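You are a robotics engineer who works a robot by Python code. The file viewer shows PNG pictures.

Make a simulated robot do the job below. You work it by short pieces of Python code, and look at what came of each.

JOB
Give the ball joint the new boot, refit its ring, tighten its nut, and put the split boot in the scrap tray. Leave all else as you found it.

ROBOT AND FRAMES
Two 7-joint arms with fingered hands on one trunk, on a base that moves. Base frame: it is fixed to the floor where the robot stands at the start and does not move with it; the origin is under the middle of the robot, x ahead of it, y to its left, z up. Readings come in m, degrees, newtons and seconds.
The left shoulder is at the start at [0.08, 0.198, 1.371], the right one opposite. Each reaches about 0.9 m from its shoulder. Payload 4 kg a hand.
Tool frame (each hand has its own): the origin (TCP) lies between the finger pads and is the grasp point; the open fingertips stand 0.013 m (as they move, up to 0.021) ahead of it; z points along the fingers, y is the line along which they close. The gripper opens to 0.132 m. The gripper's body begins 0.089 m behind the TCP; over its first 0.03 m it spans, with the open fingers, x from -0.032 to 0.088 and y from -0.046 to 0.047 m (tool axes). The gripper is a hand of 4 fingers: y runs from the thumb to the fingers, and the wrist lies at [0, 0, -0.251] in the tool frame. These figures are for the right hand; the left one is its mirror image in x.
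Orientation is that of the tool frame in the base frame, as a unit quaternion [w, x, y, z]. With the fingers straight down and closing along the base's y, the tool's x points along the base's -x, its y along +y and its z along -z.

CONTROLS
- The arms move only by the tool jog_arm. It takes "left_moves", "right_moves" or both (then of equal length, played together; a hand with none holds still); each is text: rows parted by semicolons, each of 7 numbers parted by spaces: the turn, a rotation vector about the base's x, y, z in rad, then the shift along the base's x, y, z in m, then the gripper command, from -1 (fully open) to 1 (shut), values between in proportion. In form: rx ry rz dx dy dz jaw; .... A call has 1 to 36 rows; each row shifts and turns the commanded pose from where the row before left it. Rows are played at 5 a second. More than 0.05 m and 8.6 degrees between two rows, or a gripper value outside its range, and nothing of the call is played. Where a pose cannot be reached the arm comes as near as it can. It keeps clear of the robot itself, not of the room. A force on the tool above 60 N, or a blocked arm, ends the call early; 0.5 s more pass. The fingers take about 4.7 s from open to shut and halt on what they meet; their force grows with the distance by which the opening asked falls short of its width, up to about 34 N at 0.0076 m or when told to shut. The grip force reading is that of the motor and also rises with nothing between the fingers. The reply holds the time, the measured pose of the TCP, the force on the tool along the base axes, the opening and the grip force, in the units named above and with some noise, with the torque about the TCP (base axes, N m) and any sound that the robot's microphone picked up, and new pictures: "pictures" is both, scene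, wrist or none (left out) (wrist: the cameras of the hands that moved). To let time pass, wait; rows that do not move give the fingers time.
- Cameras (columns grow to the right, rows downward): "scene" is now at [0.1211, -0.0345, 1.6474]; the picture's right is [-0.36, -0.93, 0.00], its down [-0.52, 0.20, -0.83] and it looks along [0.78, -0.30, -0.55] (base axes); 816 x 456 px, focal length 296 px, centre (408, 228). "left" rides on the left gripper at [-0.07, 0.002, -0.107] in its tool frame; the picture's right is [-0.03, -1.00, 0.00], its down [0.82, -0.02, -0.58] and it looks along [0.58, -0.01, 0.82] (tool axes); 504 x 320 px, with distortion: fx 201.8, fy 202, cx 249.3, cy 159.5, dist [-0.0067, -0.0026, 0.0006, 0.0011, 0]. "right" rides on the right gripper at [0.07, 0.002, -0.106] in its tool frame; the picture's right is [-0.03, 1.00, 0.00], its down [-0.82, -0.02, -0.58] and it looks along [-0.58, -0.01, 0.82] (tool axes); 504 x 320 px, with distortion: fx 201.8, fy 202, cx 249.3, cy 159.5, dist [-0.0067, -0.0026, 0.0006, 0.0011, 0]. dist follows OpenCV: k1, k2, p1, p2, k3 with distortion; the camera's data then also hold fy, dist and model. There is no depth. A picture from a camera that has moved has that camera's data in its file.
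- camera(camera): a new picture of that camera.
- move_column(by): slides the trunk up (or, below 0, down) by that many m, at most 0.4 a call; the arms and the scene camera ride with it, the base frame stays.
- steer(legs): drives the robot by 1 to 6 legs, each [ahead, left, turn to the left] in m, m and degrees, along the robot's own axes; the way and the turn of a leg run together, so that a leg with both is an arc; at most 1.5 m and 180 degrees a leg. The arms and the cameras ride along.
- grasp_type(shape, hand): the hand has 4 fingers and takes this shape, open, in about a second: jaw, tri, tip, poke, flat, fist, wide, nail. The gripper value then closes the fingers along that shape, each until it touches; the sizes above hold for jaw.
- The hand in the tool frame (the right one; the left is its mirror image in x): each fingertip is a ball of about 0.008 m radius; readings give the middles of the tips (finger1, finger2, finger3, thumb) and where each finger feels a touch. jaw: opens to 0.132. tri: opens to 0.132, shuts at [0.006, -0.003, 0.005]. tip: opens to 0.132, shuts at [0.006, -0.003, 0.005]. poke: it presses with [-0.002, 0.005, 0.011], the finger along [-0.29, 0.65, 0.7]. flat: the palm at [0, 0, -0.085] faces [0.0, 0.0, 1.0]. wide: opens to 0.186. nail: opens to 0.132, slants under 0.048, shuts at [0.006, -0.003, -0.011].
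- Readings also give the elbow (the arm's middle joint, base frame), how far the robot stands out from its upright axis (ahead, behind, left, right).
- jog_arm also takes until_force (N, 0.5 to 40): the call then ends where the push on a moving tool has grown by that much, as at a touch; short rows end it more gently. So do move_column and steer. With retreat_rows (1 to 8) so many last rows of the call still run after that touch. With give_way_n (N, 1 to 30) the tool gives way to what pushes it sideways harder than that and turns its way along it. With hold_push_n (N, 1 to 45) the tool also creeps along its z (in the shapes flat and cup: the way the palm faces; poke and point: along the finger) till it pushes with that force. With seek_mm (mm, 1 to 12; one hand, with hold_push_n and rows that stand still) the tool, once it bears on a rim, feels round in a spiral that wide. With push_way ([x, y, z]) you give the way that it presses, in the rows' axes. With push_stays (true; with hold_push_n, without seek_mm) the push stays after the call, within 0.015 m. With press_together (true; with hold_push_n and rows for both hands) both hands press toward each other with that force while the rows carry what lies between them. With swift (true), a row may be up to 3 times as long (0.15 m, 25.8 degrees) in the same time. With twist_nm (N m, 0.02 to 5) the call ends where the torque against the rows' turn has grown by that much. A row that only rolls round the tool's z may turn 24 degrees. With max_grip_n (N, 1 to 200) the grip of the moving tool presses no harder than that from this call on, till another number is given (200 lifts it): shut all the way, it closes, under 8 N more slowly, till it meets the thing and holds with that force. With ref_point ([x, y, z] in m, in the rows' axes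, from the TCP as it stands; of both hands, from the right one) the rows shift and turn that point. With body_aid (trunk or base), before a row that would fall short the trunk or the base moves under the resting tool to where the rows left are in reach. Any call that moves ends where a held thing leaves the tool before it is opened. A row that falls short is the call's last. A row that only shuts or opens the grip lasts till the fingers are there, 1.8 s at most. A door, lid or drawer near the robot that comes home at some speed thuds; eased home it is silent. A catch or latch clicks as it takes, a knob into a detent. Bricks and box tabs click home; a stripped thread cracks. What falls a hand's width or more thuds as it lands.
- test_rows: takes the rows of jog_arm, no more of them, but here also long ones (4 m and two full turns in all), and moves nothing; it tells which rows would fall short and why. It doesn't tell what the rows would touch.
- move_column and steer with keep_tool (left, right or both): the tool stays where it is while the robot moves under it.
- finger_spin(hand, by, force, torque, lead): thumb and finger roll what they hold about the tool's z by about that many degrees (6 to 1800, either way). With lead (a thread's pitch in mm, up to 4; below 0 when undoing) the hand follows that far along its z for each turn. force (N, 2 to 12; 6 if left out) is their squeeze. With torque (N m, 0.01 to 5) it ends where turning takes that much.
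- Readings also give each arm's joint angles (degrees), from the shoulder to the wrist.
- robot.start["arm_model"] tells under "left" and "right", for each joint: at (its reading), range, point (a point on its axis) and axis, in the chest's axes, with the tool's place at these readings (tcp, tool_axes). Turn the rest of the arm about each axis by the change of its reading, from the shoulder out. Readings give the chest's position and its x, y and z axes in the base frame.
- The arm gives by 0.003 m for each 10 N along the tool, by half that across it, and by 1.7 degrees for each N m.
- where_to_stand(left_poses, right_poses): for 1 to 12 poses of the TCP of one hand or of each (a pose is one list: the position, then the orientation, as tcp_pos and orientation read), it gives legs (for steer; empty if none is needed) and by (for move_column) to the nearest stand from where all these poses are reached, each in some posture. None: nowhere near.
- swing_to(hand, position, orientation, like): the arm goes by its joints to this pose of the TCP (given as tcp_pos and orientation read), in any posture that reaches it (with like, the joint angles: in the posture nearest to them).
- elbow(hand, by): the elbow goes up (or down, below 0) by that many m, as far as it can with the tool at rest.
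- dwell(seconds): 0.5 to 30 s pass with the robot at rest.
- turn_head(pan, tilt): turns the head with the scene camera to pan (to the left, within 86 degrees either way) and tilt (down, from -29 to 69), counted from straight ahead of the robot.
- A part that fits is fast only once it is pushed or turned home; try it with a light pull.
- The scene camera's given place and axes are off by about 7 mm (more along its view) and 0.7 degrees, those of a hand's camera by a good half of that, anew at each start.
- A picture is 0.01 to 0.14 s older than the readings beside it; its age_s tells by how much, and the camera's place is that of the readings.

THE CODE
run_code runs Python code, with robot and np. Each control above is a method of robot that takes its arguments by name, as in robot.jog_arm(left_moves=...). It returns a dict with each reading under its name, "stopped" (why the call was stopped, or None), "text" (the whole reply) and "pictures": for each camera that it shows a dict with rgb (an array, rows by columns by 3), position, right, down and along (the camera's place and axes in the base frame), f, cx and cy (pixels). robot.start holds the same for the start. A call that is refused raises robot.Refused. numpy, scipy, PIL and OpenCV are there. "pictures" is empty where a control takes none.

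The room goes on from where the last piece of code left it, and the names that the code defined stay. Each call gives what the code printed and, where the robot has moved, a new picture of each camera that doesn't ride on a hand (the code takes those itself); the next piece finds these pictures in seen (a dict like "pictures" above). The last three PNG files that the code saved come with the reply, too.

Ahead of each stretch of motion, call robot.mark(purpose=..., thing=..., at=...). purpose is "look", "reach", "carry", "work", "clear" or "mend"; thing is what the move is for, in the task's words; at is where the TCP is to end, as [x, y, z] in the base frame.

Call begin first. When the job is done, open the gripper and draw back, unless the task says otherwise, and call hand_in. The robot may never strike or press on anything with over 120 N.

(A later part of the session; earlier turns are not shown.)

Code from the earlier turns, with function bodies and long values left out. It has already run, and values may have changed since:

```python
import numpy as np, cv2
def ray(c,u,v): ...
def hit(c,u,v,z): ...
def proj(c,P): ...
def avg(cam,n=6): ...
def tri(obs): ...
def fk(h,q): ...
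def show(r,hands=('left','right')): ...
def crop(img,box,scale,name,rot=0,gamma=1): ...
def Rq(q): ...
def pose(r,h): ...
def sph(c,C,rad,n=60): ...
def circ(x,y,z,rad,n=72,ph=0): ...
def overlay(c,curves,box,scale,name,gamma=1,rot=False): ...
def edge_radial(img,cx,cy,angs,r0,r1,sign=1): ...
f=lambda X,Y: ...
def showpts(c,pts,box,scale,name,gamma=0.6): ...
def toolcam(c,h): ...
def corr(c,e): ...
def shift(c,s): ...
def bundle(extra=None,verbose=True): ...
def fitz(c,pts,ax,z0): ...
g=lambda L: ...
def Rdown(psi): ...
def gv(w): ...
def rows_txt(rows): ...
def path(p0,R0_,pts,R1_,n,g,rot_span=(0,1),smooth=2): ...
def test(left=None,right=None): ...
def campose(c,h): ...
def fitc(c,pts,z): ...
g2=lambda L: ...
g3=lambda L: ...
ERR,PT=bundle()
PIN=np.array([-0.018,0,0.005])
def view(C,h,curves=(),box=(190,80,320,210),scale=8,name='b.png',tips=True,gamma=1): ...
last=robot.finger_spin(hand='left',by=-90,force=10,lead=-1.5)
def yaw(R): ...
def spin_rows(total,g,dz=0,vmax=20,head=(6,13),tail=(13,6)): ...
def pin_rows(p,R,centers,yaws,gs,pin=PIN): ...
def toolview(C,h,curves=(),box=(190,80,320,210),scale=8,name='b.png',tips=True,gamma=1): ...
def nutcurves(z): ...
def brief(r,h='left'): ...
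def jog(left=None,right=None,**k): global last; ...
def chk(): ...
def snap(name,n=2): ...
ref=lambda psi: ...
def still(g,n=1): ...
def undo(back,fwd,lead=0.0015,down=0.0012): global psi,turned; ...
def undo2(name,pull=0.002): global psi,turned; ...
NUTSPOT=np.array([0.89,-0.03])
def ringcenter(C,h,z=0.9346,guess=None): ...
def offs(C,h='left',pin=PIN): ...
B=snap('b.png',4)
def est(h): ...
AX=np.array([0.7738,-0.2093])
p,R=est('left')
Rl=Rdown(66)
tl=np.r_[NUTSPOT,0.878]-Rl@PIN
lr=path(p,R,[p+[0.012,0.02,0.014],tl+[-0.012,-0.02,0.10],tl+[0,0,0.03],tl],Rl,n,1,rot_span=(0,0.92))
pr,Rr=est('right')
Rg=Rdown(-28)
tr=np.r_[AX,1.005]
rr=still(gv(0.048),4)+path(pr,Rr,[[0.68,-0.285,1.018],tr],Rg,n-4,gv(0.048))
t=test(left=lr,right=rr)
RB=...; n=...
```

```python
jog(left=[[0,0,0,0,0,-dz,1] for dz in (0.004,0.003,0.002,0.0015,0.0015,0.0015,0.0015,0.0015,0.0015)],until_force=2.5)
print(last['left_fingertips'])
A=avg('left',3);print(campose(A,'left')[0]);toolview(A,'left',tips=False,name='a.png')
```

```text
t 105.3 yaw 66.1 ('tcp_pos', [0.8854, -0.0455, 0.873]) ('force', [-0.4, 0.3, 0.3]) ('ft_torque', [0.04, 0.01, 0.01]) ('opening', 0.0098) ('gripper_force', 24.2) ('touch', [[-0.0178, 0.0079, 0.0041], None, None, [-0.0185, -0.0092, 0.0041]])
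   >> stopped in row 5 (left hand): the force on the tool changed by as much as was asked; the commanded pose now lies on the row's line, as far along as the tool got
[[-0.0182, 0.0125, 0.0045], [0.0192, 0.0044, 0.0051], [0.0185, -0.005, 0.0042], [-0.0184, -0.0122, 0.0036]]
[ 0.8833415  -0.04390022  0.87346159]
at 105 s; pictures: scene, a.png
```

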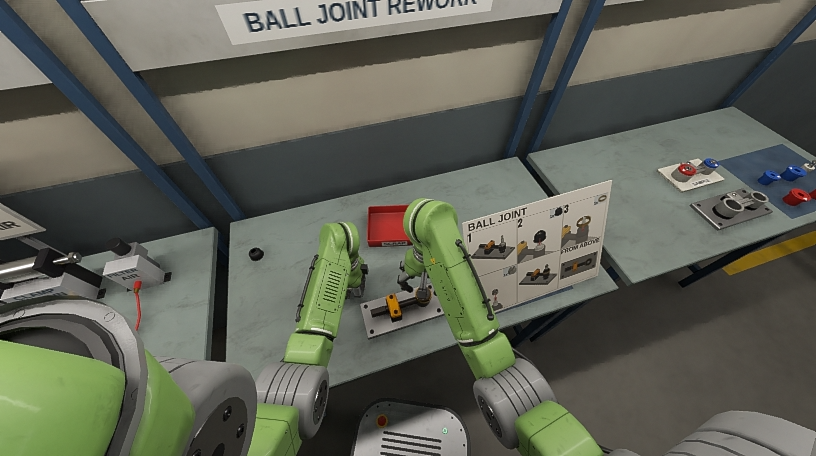

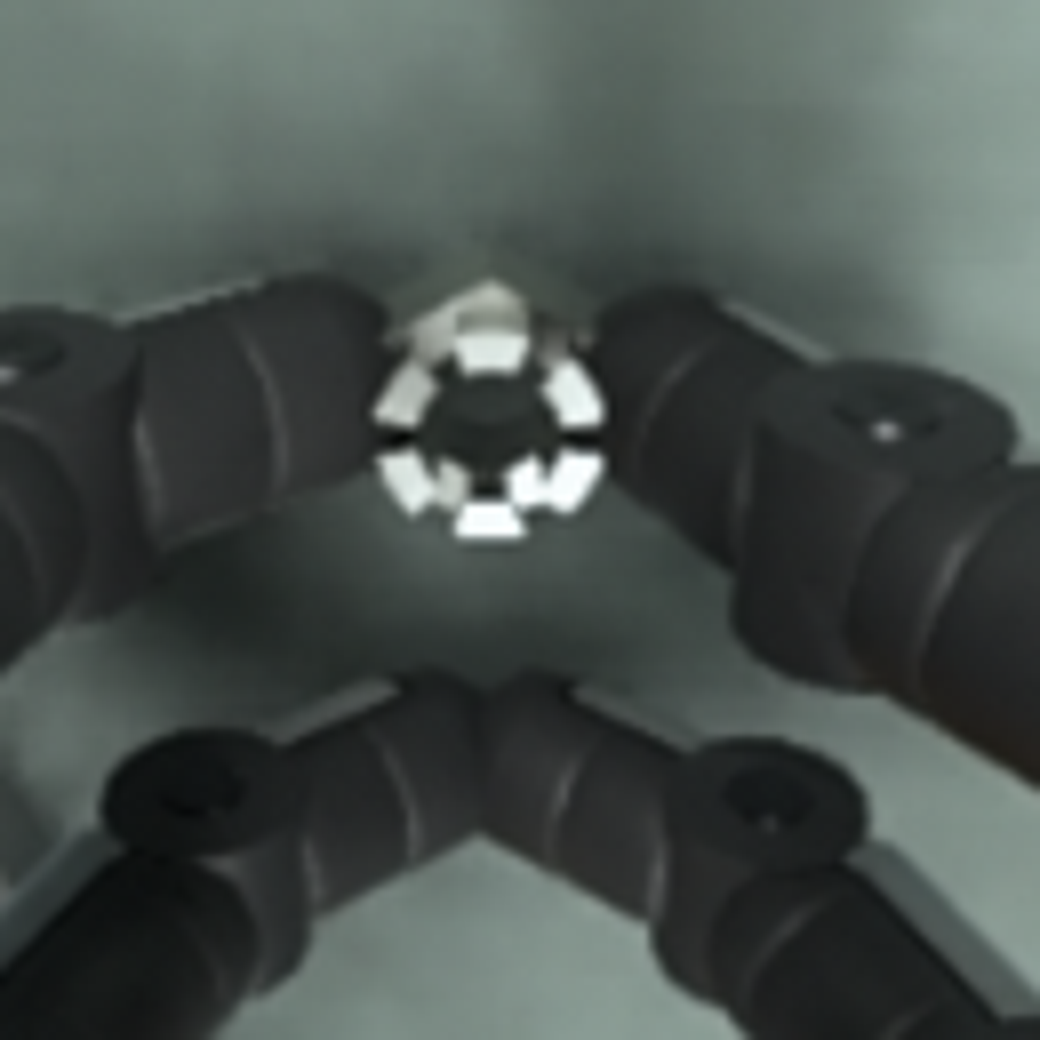

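```python
robot.mark(purpose="clear",thing="nut",at=[0.87,-0.04,0.985])
jog(left=[[0,0,0,0,0,0.0005,gv(0.024)]]+still(gv(0.024)))
print(last['left_fingertips'])
NUTDOWN=avg('left',3);print(campose(NUTDOWN,'left')[0]);toolview(NUTDOWN,'left',[circ(-0.018,0,0.001,0.008)],tips=False,name='a.png')
```

```text
t 106.7 yaw 66.1 ('tcp_pos', [0.8837, -0.0455, 0.8746]) ('force', [0.3, 0.5, 0.8]) ('ft_torque', [0.03, -0.01, 0.0]) ('opening', 0.0237) ('gripper_force', 0.1) ('touch', [[-0.0169, 0.0186, 0.0153], None, None, None])
[[-0.0179, 0.02, 0.0053], [0.0178, 0.0194, 0.0052], [0.018, -0.0201, 0.0045], [-0.0185, -0.0199, 0.0048]]
[ 0.88368918 -0.04583549  0.87444556]
at 107 s; pictures: scene, a.png
```

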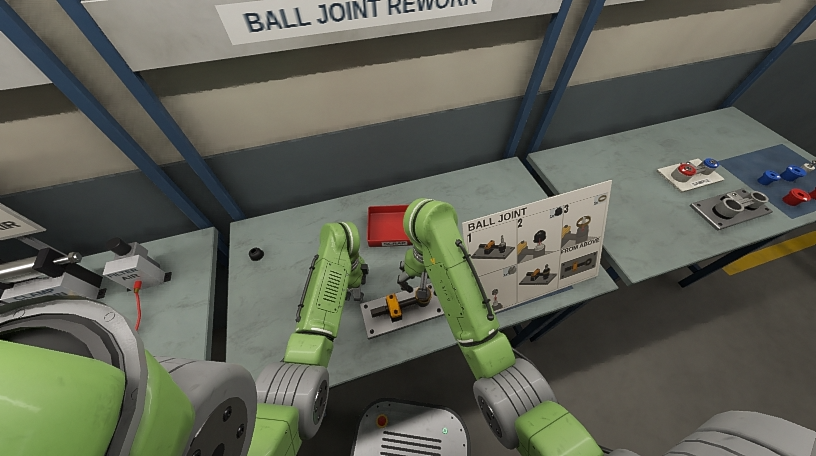

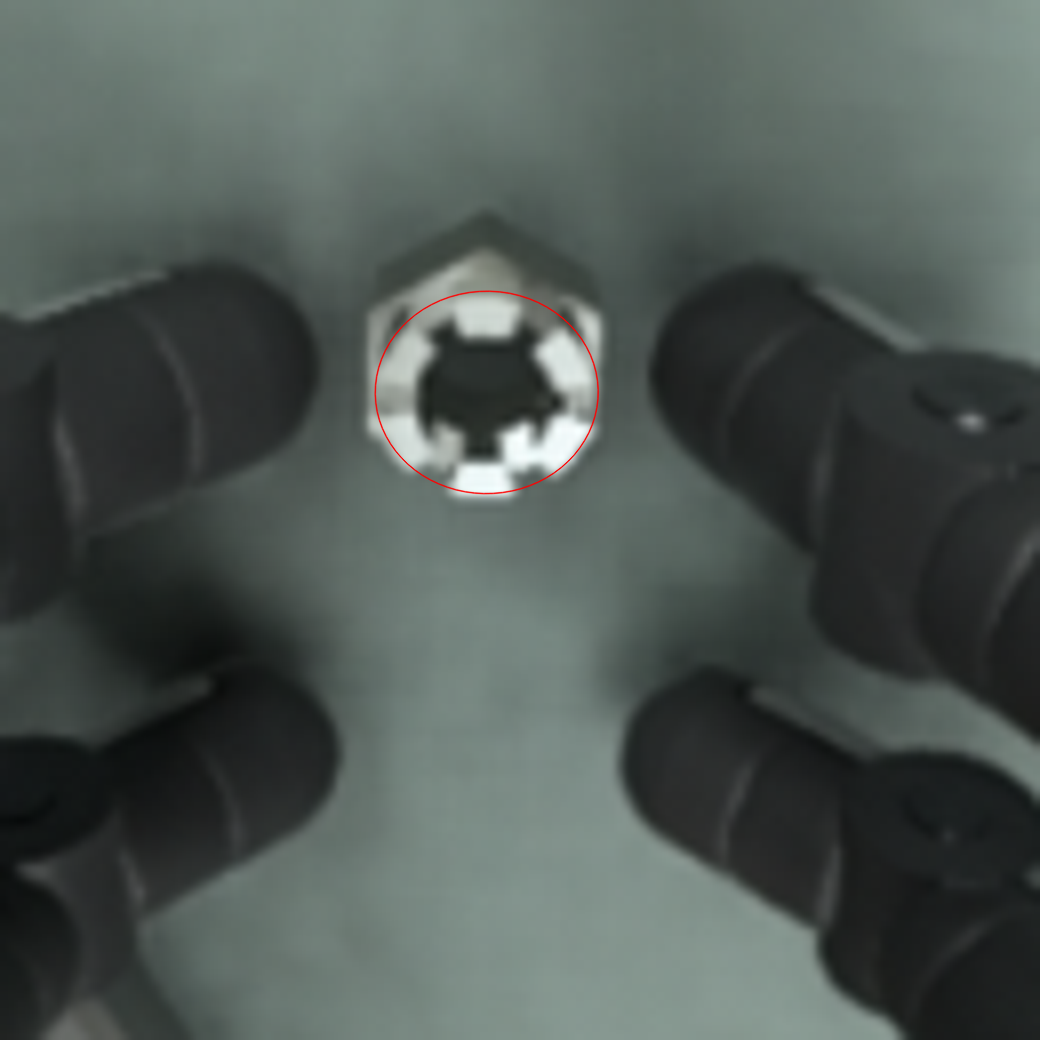

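```python
p,R=est('left');NUTTCP=p.copy();print(NUTTCP)
n=8
lr=path(p,R,[p+[0,0,0.04],[0.875,-0.052,0.995]],Rdown(60),n,[gv(0.026)]*2+[gv(0.044)]*(n-2),rot_span=(0.4,1))
pr,Rr=est('right');pc=campose(RB,'right')[0];x,_=ringcenter(RB,'right')
d=np.r_[x[:2]-pc[:2],0.9355-pr[2]];print(d)
rr=path(pr,Rr,[pr+[d[0],d[1],-0.03],pr+d],Rg,n,gv(0.044))
robot.mark(purpose="reach",thing="ring",at=(pr+d).tolist())
jog(left=lr,right=rr)
A=avg('left',4);RC=avg('right',4);x,n=ringcenter(RC,'right');pc,Rc=campose(RC,'right');print(x,n,pc,last['right_fingertips'])
view(RC,'right',[circ(*x[:2],0.9346,x[2]),circ(*x[:2],0.9805,0.004)],box=(160,80,340,240),scale=6)
xl,n=ringcenter(A,'left');print(xl,n)
overlay(corr(A,ERR['left']),[circ(*AX,0.9346,0.0225),circ(*AX,0.9266,0.0225)],(200,170,300,270),10,'a.png',rot=True,gamma=0.8)
```

```text
[ 0.88369459 -0.04566774  0.87452278]
[ 0.00034998 -0.0015907  -0.06920867]
t 109.3 yaw 60.2 ('tcp_pos', [0.8746, -0.0518, 0.9936]) ('force', [0.2, 0.5, 0.5]) ('ft_torque', [0.03, 0.02, -0.01]) ('opening', 0.0436) ('gripper_force', 0.1)
t 109.3 yaw -27.9 ('tcp_pos', [0.7734, -0.2089, 0.9342]) ('force', [-0.2, 0.0, 0.0]) ('ft_torque', [-0.03, -0.01, -0.02]) ('opening', 0.0443) ('gripper_force', 0.0)
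[ 0.77225186 -0.20804968  0.02100428] 37 [ 0.77179151 -0.20786601  0.93620294] [[0.0188, 0.0304, 0.005], [-0.0176, 0.0298, 0.0052], [-0.0178, -0.0299, 0.0049], [0.0175, -0.03, 0.0049]]
[ 0.77245716 -0.21051608  0.02823988] 7
at 109 s; pictures: scene, b.png, a.png
```

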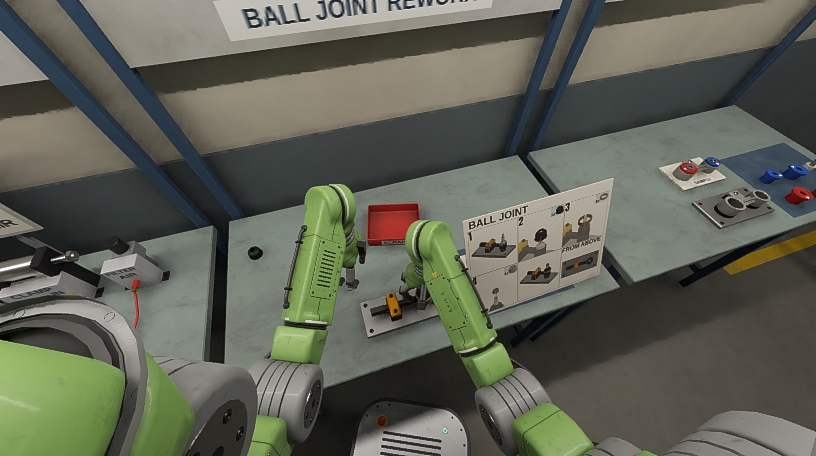

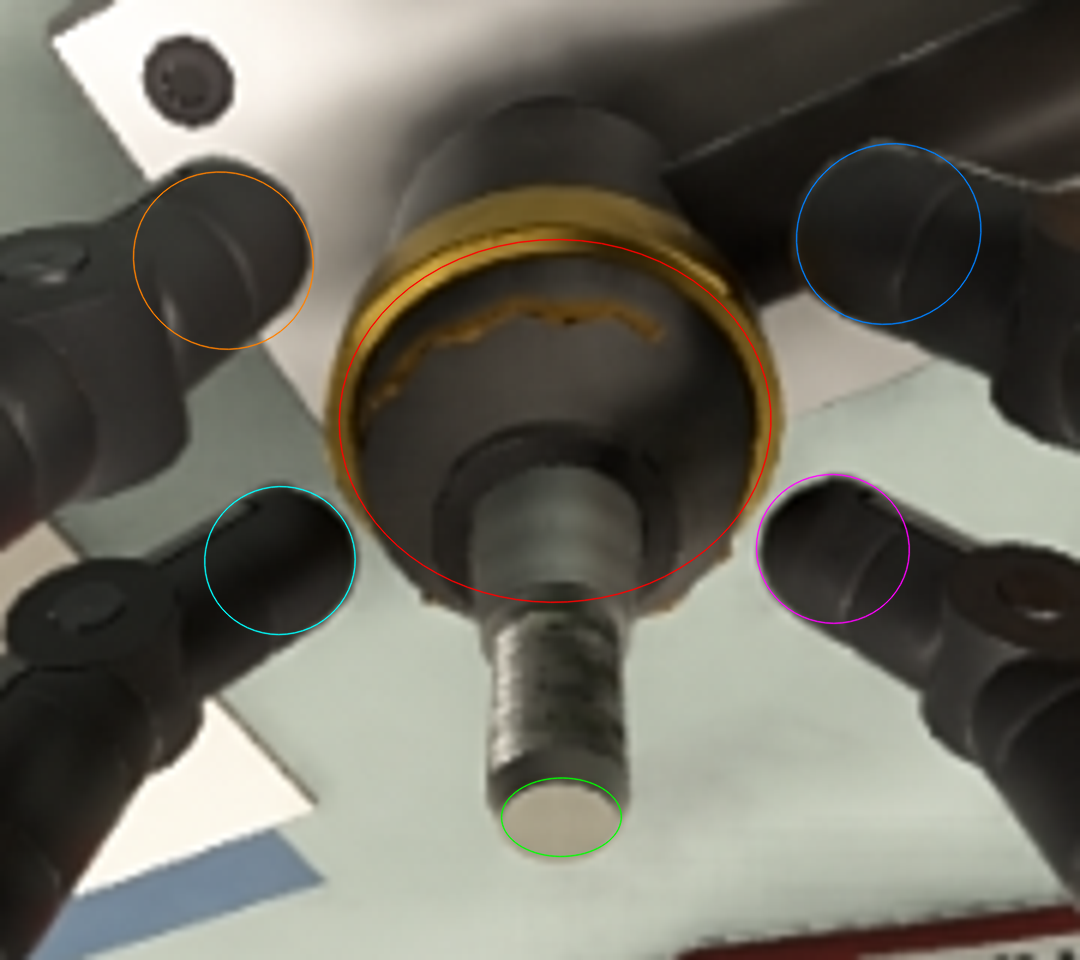

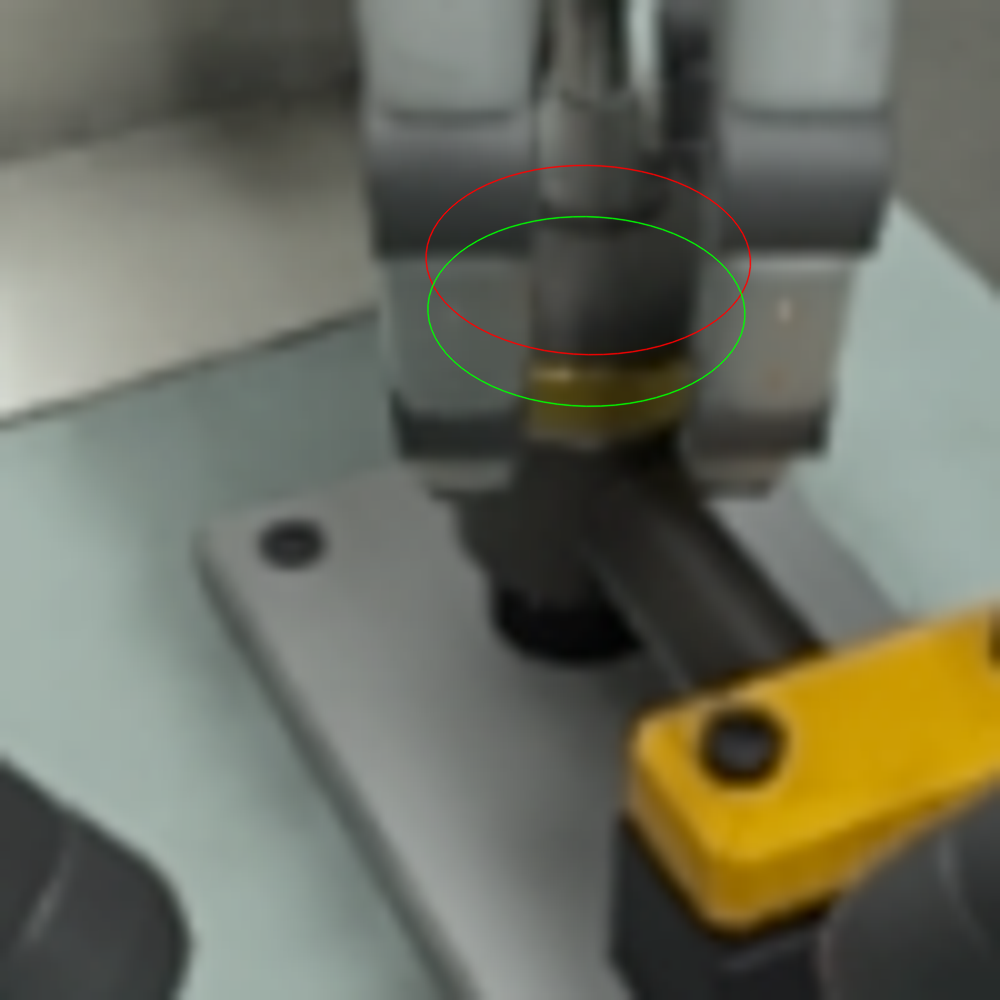

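```python
jog(right=[[0,0,0,0.0003,0,0,gv(0.036)]]+still(1)+still(1))
print(last['right_fingertips'])
RD=avg('right',4);x,n=ringcenter(RD,'right');pc,Rc=campose(RD,'right');print(x,n,pc)
view(RD,'right',[circ(*x[:2],0.9346,0.0225),circ(*x[:2],0.9256,0.0225),circ(*x[:2],0.9805,0.004)],box=(160,80,340,240),scale=6)
```

```text
t 110.7 yaw -27.9 ('tcp_pos', [0.7739, -0.2076, 0.9349]) ('force', [0.1, 2.6, -0.1]) ('mean force', [0.05, 2.42, 0.27]) ('ft_torque', [-0.03, -0.04, 0.03]) ('opening', 0.0304) ('gripper_force', 34.0) ('touch', [[0.015, 0.0153, 0.0025], [-0.0159, 0.0167, 0.003], [-0.0163, -0.0173, 0.0036], [0.0155, -0.0131, 0.0024]])
[[0.0175, 0.0168, 0.002], [-0.0185, 0.0208, 0.0032], [-0.0179, -0.0209, 0.0029], [0.0195, -0.0151, 0.0017]]
[ 0.77459418 -0.20795169  0.02099469] 27 [ 0.77423445 -0.20788449  0.93509454]
at 111 s; pictures: scene, b.png
```

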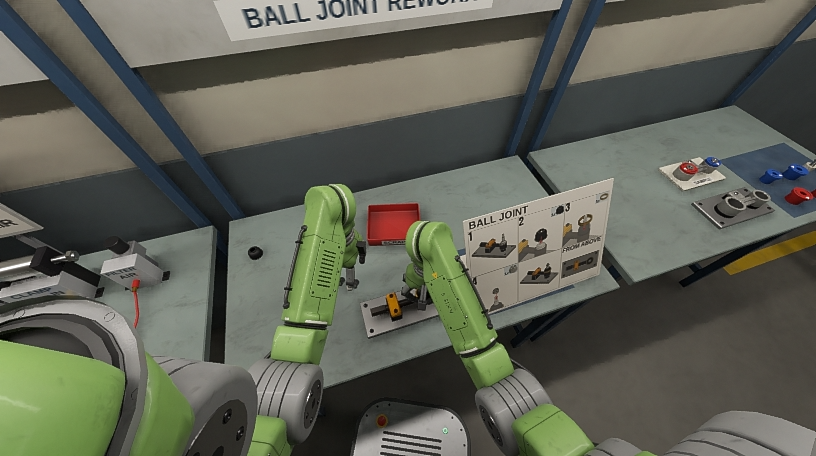

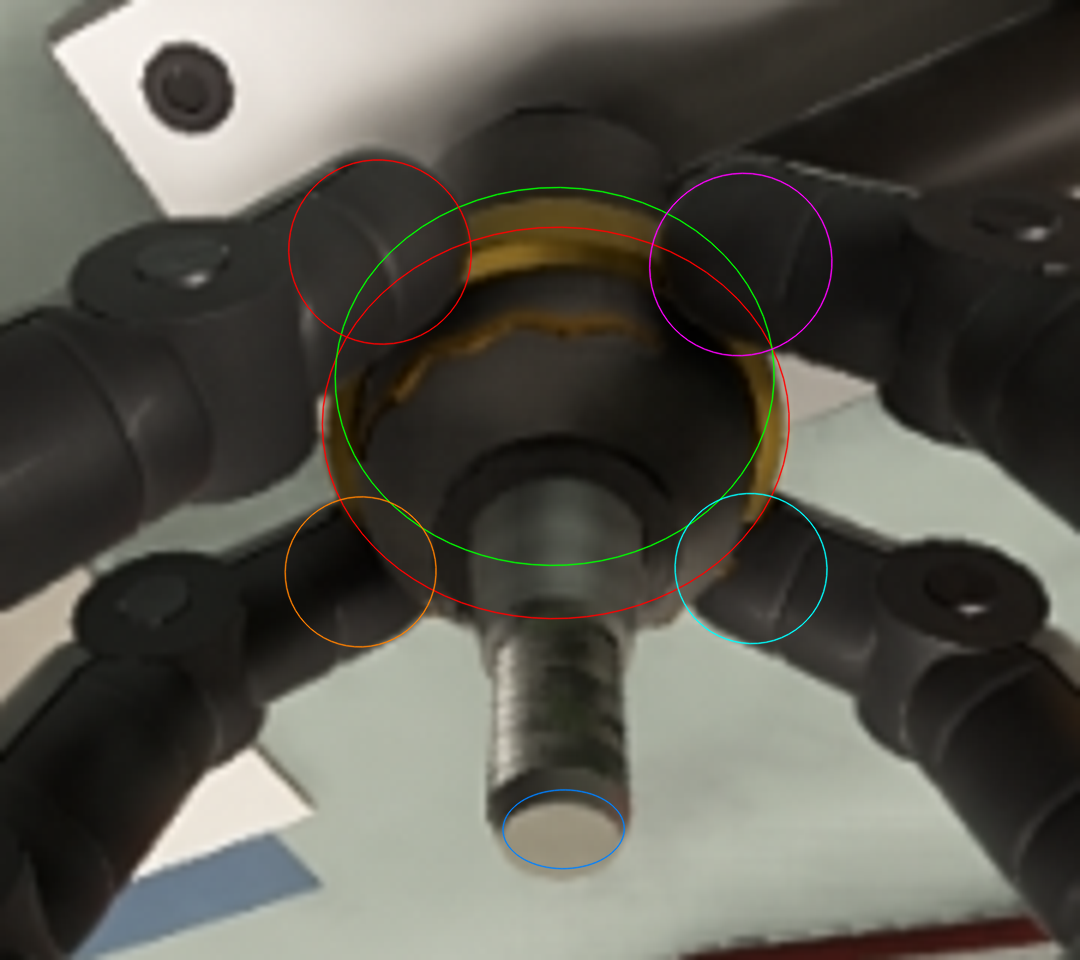

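```python
robot.mark(purpose="work",thing="ring",at=[0.7738,-0.2078,1.005])
RING_TCP=(pc+pose(last,'right')[0])/2;print(RING_TCP)
jog(right=[[0,0,0,0,0.0003,0.001,1]]+[[0,0,0,0,0,0.0015,1]]*4+still(1,2),until_force=30)
print(last['right_fingertips'])
B=avg('right',3);pc,Rc=campose(B,'right');print(pc)
view(B,'right',[circ(*x[:2],0.9346,0.0225),circ(*x[:2],0.9805,0.004)],box=(160,80,340,240),scale=6,tips=False)
A=avg('left',3);crop(A['rgb'],(200,180,300,280),10,'a.png',rot=180,gamma=0.8)
```

```text
[ 0.77406723 -0.20774224  0.93499727]
t 112.6 yaw -28.0 ('tcp_pos', [0.7731, -0.2099, 0.9398]) ('force', [-1.4, 2.2, -3.1]) ('mean force', [-1.73, 2.99, -2.69]) ('ft_torque', [-0.04, 0.01, 0.0]) ('opening', 0.0304) ('gripper_force', 34.2) ('touch', [[0.0155, 0.0151, 0.0022], [-0.016, 0.0174, 0.0026], [-0.0163, -0.017, 0.0036], [0.0161, -0.0131, 0.0024]])
   >> heard: pop
[[0.0175, 0.0168, 0.002], [-0.0183, 0.0195, 0.0029], [-0.0179, -0.0209, 0.0029], [0.0195, -0.0151, 0.0017]]
[ 0.77380892 -0.20867571  0.94230168]
at 113 s; pictures: scene, b.png, a.png
```

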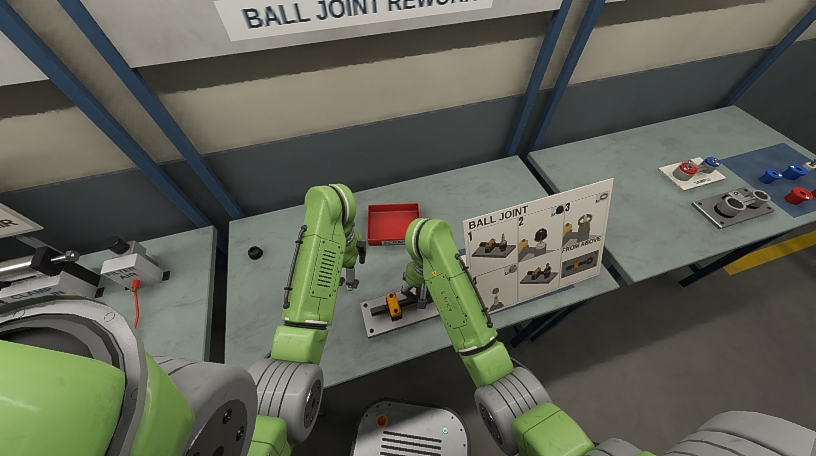

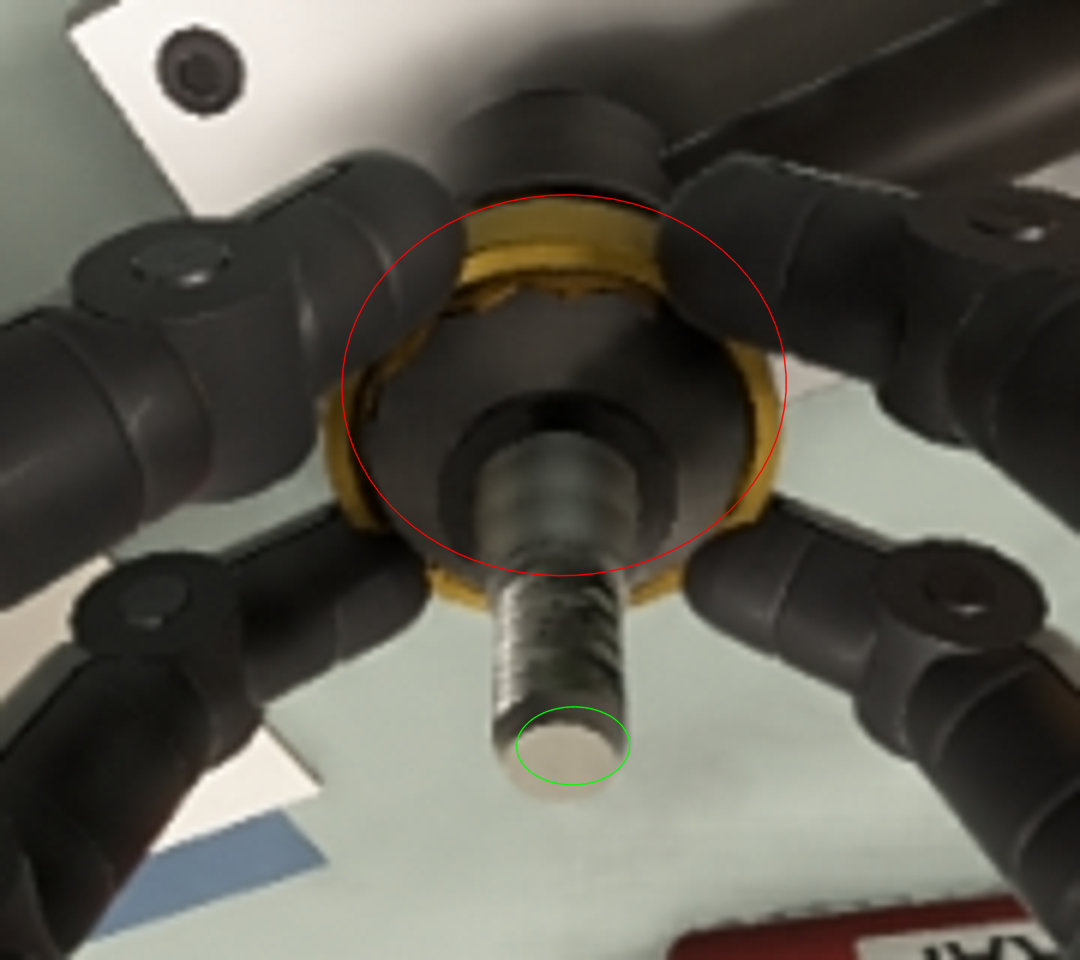

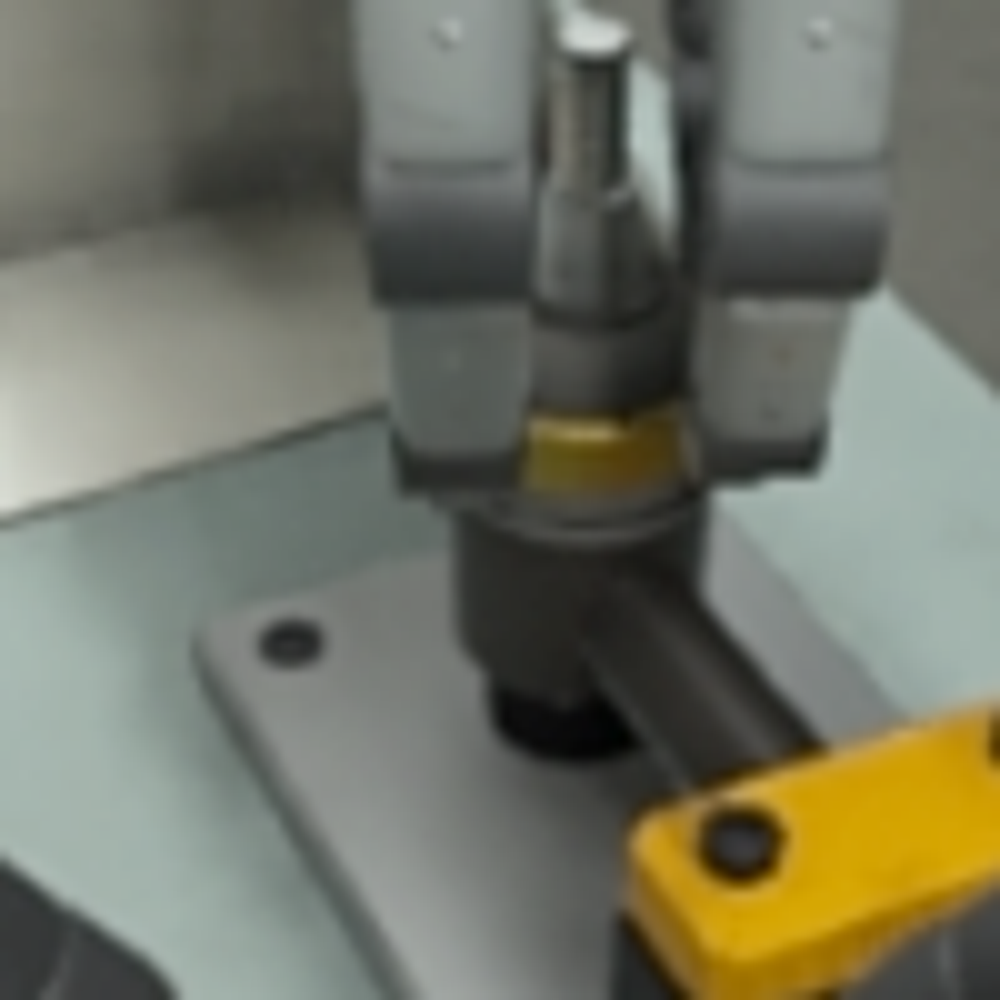

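```python
RING_POP=B
robot.mark(purpose="carry",thing="ring",at=[0.655,-0.375,1.012])
jog(right=[[0,0,0,-0.0003,0.0005,0.002,1]]+[[0,0,0,0,0,dz,1] for dz in (0.003,0.004,0.006,0.009,0.013,0.013,0.01)])
print(last['right_fingertips'])
RING_UP=avg('right',4);pc,Rc=campose(RING_UP,'right');print(pc)
view(RING_UP,'right',[circ(*AX,0.9805,0.004)],box=(160,60,340,220),scale=6,tips=False)
A=avg('left',4);crop(A['rgb'],(200,180,300,310),9,'a.png',rot=180,gamma=0.7);OLDBOOT_SIDE=A
```

```text
t 114.9 yaw -28.1 ('tcp_pos', [0.774, -0.2082, 1.0008]) ('force', [-0.2, 0.6, 0.2]) ('ft_torque', [0.02, 0.02, -0.01]) ('opening', 0.0302) ('gripper_force', 23.6) ('touch', [[0.0143, 0.0149, 0.0031], [-0.0151, 0.0169, 0.003], [-0.0154, -0.0181, 0.0028], [0.0158, -0.0136, 0.0032]])
[[0.0184, 0.0168, 0.0028], [-0.0182, 0.0211, 0.0031], [-0.0179, -0.0209, 0.0029], [0.0191, -0.0168, 0.003]]
[ 0.77334168 -0.20759835  1.00035263]
at 115 s; pictures: scene, b.png, a.png
```

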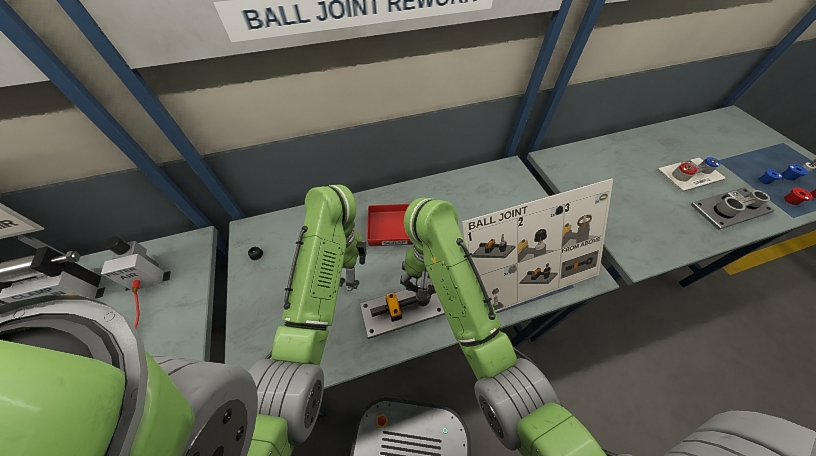

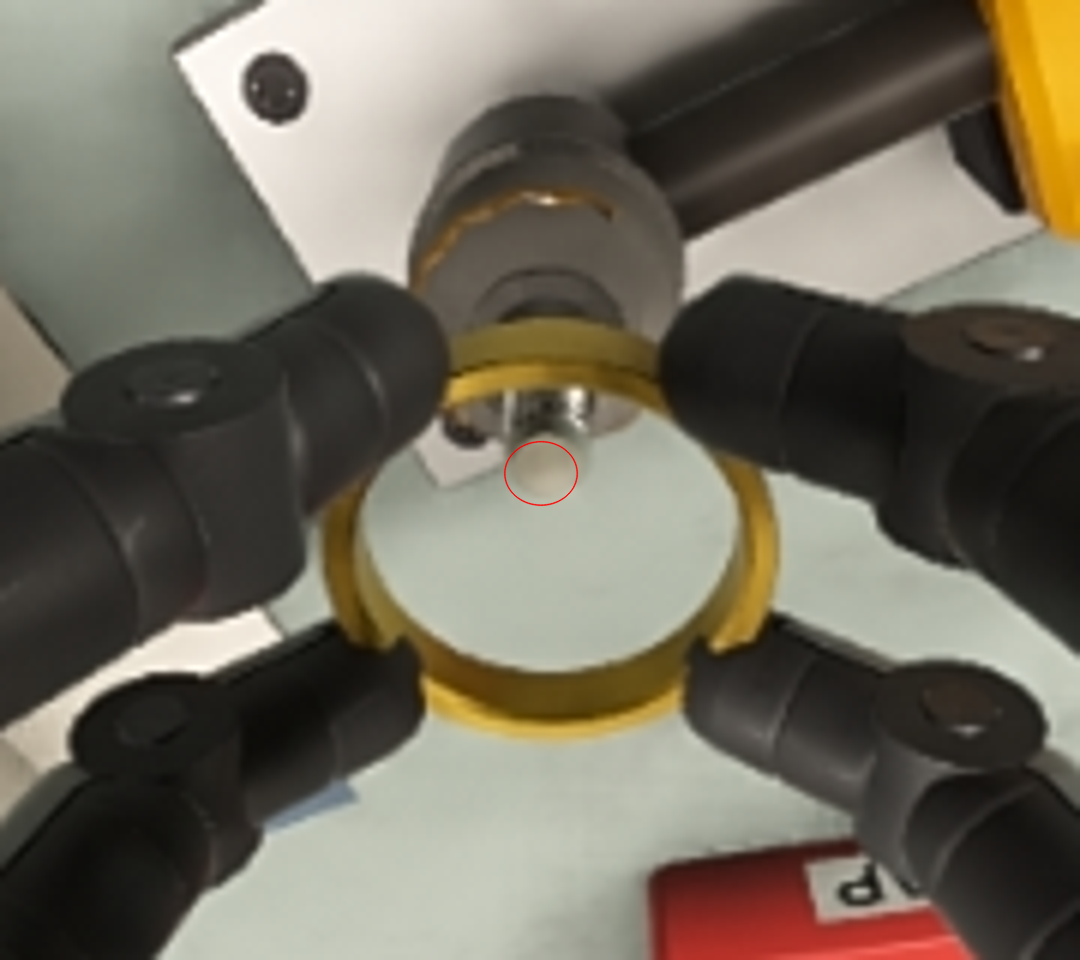

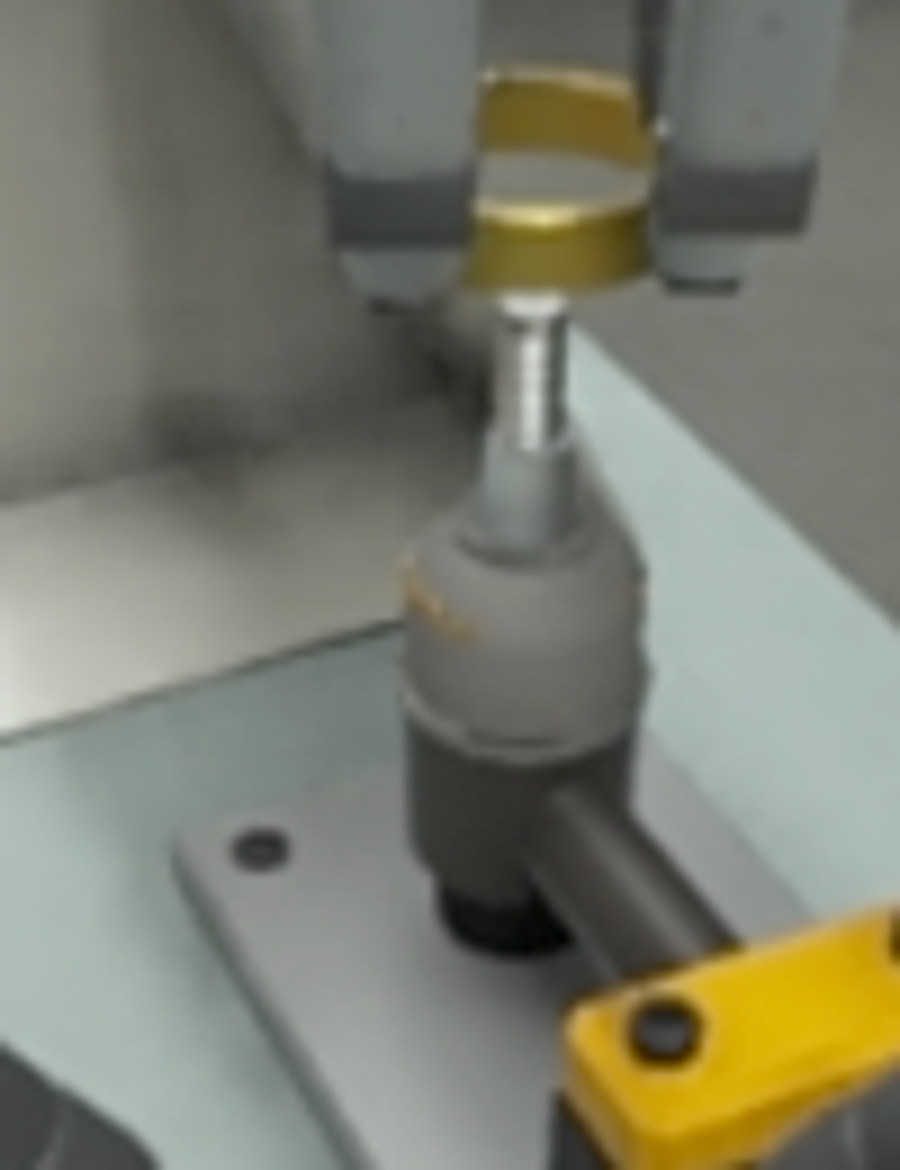

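```python
p,R=est('left');pr,Rr=est('right')
n=16
PARK=np.array([0.66,-0.38,1.003])
rr=path(pr,Rr,[[0.70,-0.275,1.006],PARK],Rg,8,1)+still(1,n-8)
tl=np.r_[AX,0.9355]
lr=still(gv(0.044),2)+path(p,R,[[0.80,-0.17,1.012],np.r_[AX,1.012],np.r_[AX,0.97],tl],Rdown(60),n-2,gv(0.044))
t=test(left=lr,right=rr)
if t.startswith('every'):
    robot.mark(purpose="reach",thing="split boot",at=tl.tolist())
    jog(left=lr,right=rr,max_grip_n=15)
    print(last['right_fingertips'],last['right_joint angles'])
    A=avg('left',4);p,R=campose(A,'left');print(p)
    toolview(A,'left',[circ(0,0,p[2]-0.9805,0.004),circ(0,0,p[2]-0.9235,0.0205)],box=(160,80,340,240),scale=6,name='a.png')
    B=avg('right',2);crop(B['rgb'],(0,0,504,320),2.5,'b.png')
```

```text
TEST every row is in reach
left fingertips at the last pose, as now bent (base frame): [[0.758, -0.179, 0.932], [0.74, -0.21, 0.932], [0.792, -0.241, 0.932], [0.811, -0.209, 0.932]]
right fingertips at the last pose, as now bent (base frame): [[0.652, -0.358, 1.002], [0.686, -0.371, 1.002], [0.666, -0.408, 1.002], [0.635, -0.387, 1.002]]
t 119.4 yaw 59.7 ('tcp_pos', [0.7743, -0.2111, 0.9368]) ('force', [-1.3, -0.6, 0.3]) ('ft_torque', [-0.01, -0.01, 0.0]) ('opening', 0.0436) ('gripper_force', 0.1)
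t 119.4 yaw -28.1 ('tcp_pos', [0.6599, -0.3819, 1.0044]) ('force', [0.3, -0.3, -0.6]) ('ft_torque', [0.01, -0.01, 0.01]) ('opening', 0.0319) ('gripper_force', 10.6) ('touch', [[0.015, 0.0142, 0.0038], [-0.0159, 0.0175, 0.0043], [-0.0149, -0.018, 0.0033], [0.0138, -0.0163, 0.0034]])
[[0.0179, 0.0193, 0.0021], [-0.0183, 0.0208, 0.0044], [-0.0174, -0.0219, 0.0022], [0.0193, -0.0191, 0.0034]] [-1.4, -32.6, 64.1, 83.9, 114.0, 154.9, 25.4]
[ 0.77412513 -0.2108326   0.93563978]
at 119 s; pictures: scene, a.png, b.png
```

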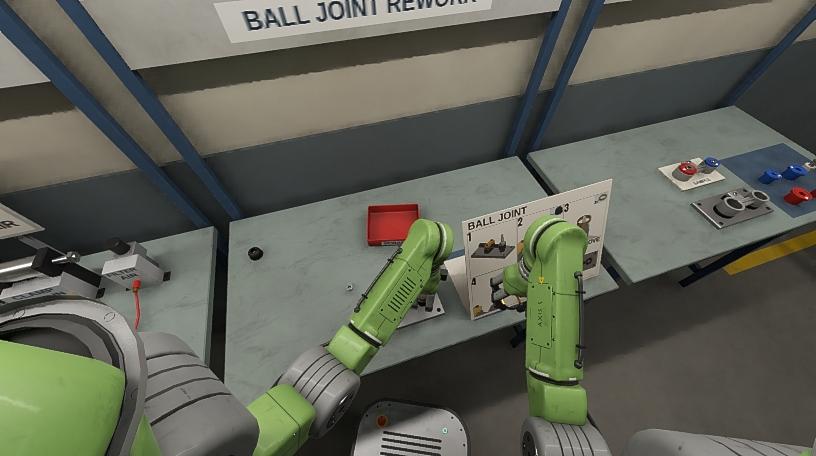

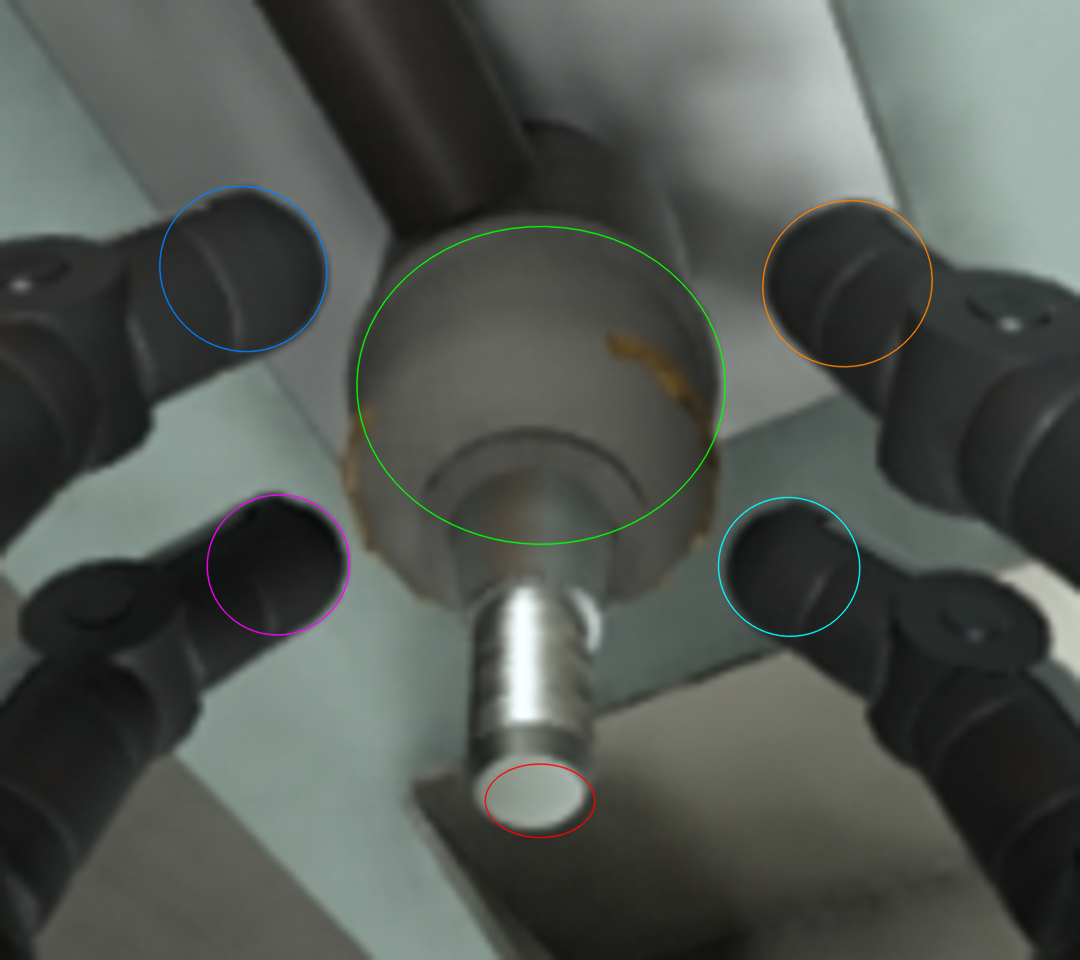

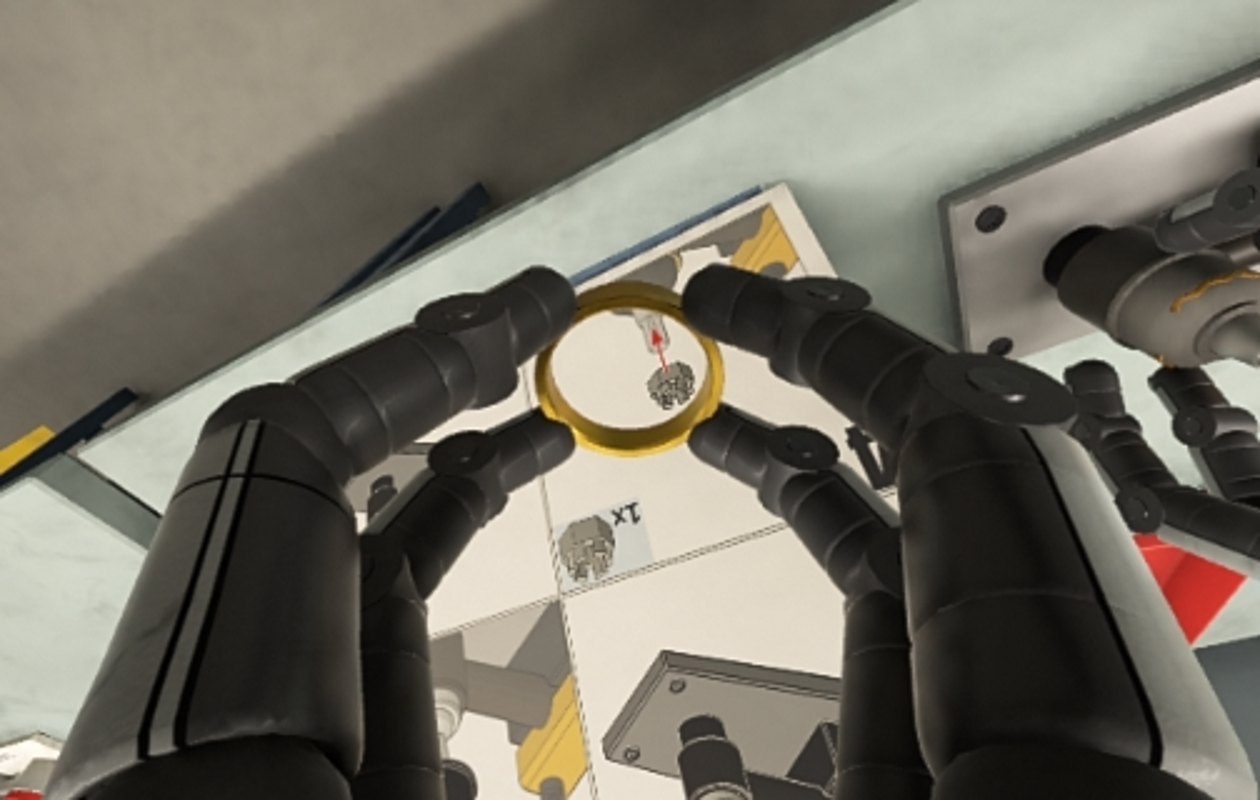

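```python
d=Rdown(60)@np.array([-0.0008,0.0008,0.0])
robot.mark(purpose="work",thing="split boot",at=[float(AX[0]),float(AX[1]),1.008])
jog(left=[[0,0,0,*d,gv(0.03)]]+still(1,2),max_grip_n=26);chk()
print(last['left_fingertips'])
BOOT_SEAT=avg('left',4);p,R=campose(BOOT_SEAT,'left');print(p)
toolview(BOOT_SEAT,'left',[circ(0,0,p[2]-0.9805,0.004),circ(0,0,p[2]-0.9235,0.0205)],box=(160,80,340,240),scale=6,name='a.png',tips=False)
if last.get('left_touch') and all(t is not None for t in last['left_touch']):
    jog(left=[[0,0,0,0,0,0.001,1]]+[[0,0,0,0,0,0.0015,1]]*5+still(1,2),until_force=30)
    print(last['left_fingertips'])
    B=avg('left',3);p,R=campose(B,'left');print(p)
    toolview(B,'left',[circ(0,0,p[2]-0.9805,0.004),circ(0,0,p[2]-0.9235,0.0205)],box=(160,80,340,240),scale=6,name='b.png',tips=False)
```

```text
t 122.1 yaw 59.7 ('tcp_pos', [0.7748, -0.2094, 0.9347]) ('force', [0.1, 1.0, -4.0]) ('mean force', [-0.18, 0.28, -0.69]) ('ft_torque', [-0.16, -0.03, 0.0]) ('opening', 0.0159) ('gripper_force', 26.1) ('touch', [[-0.0146, 0.0126, 0.0116], [0.0146, 0.0147, 0.0084], [0.0143, -0.0146, 0.0115], [-0.0163, -0.0083, 0.0062]])
[[-0.0182, 0.0146, 0.0047], [0.0176, 0.0171, 0.0045], [0.0181, -0.016, 0.0049], [-0.0213, -0.0098, 0.0039]]
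[ 0.77421202 -0.20880326  0.93507799]
t 125.0 yaw 59.7 ('tcp_pos', [0.7754, -0.2071, 0.9454]) ('force', [0.7, -0.2, 0.0]) ('mean force', [0.04, 0.1, -0.06]) ('ft_torque', [-0.01, -0.02, 0.01]) ('opening', 0.0149) ('gripper_force', 26.5) ('touch', [[-0.015, 0.0131, 0.0115], [0.0155, 0.0145, 0.0093], [0.0145, -0.0151, 0.01], [-0.0174, -0.0079, 0.0057]])
   >> heard: pop
[[-0.0181, 0.0146, 0.0049], [0.0186, 0.0155, 0.0048], [0.018, -0.0149, 0.0041], [-0.0205, -0.0091, 0.0024]]
[ 0.77416722 -0.20717246  0.94491753]
at 125 s; pictures: scene, a.png, b.png
```

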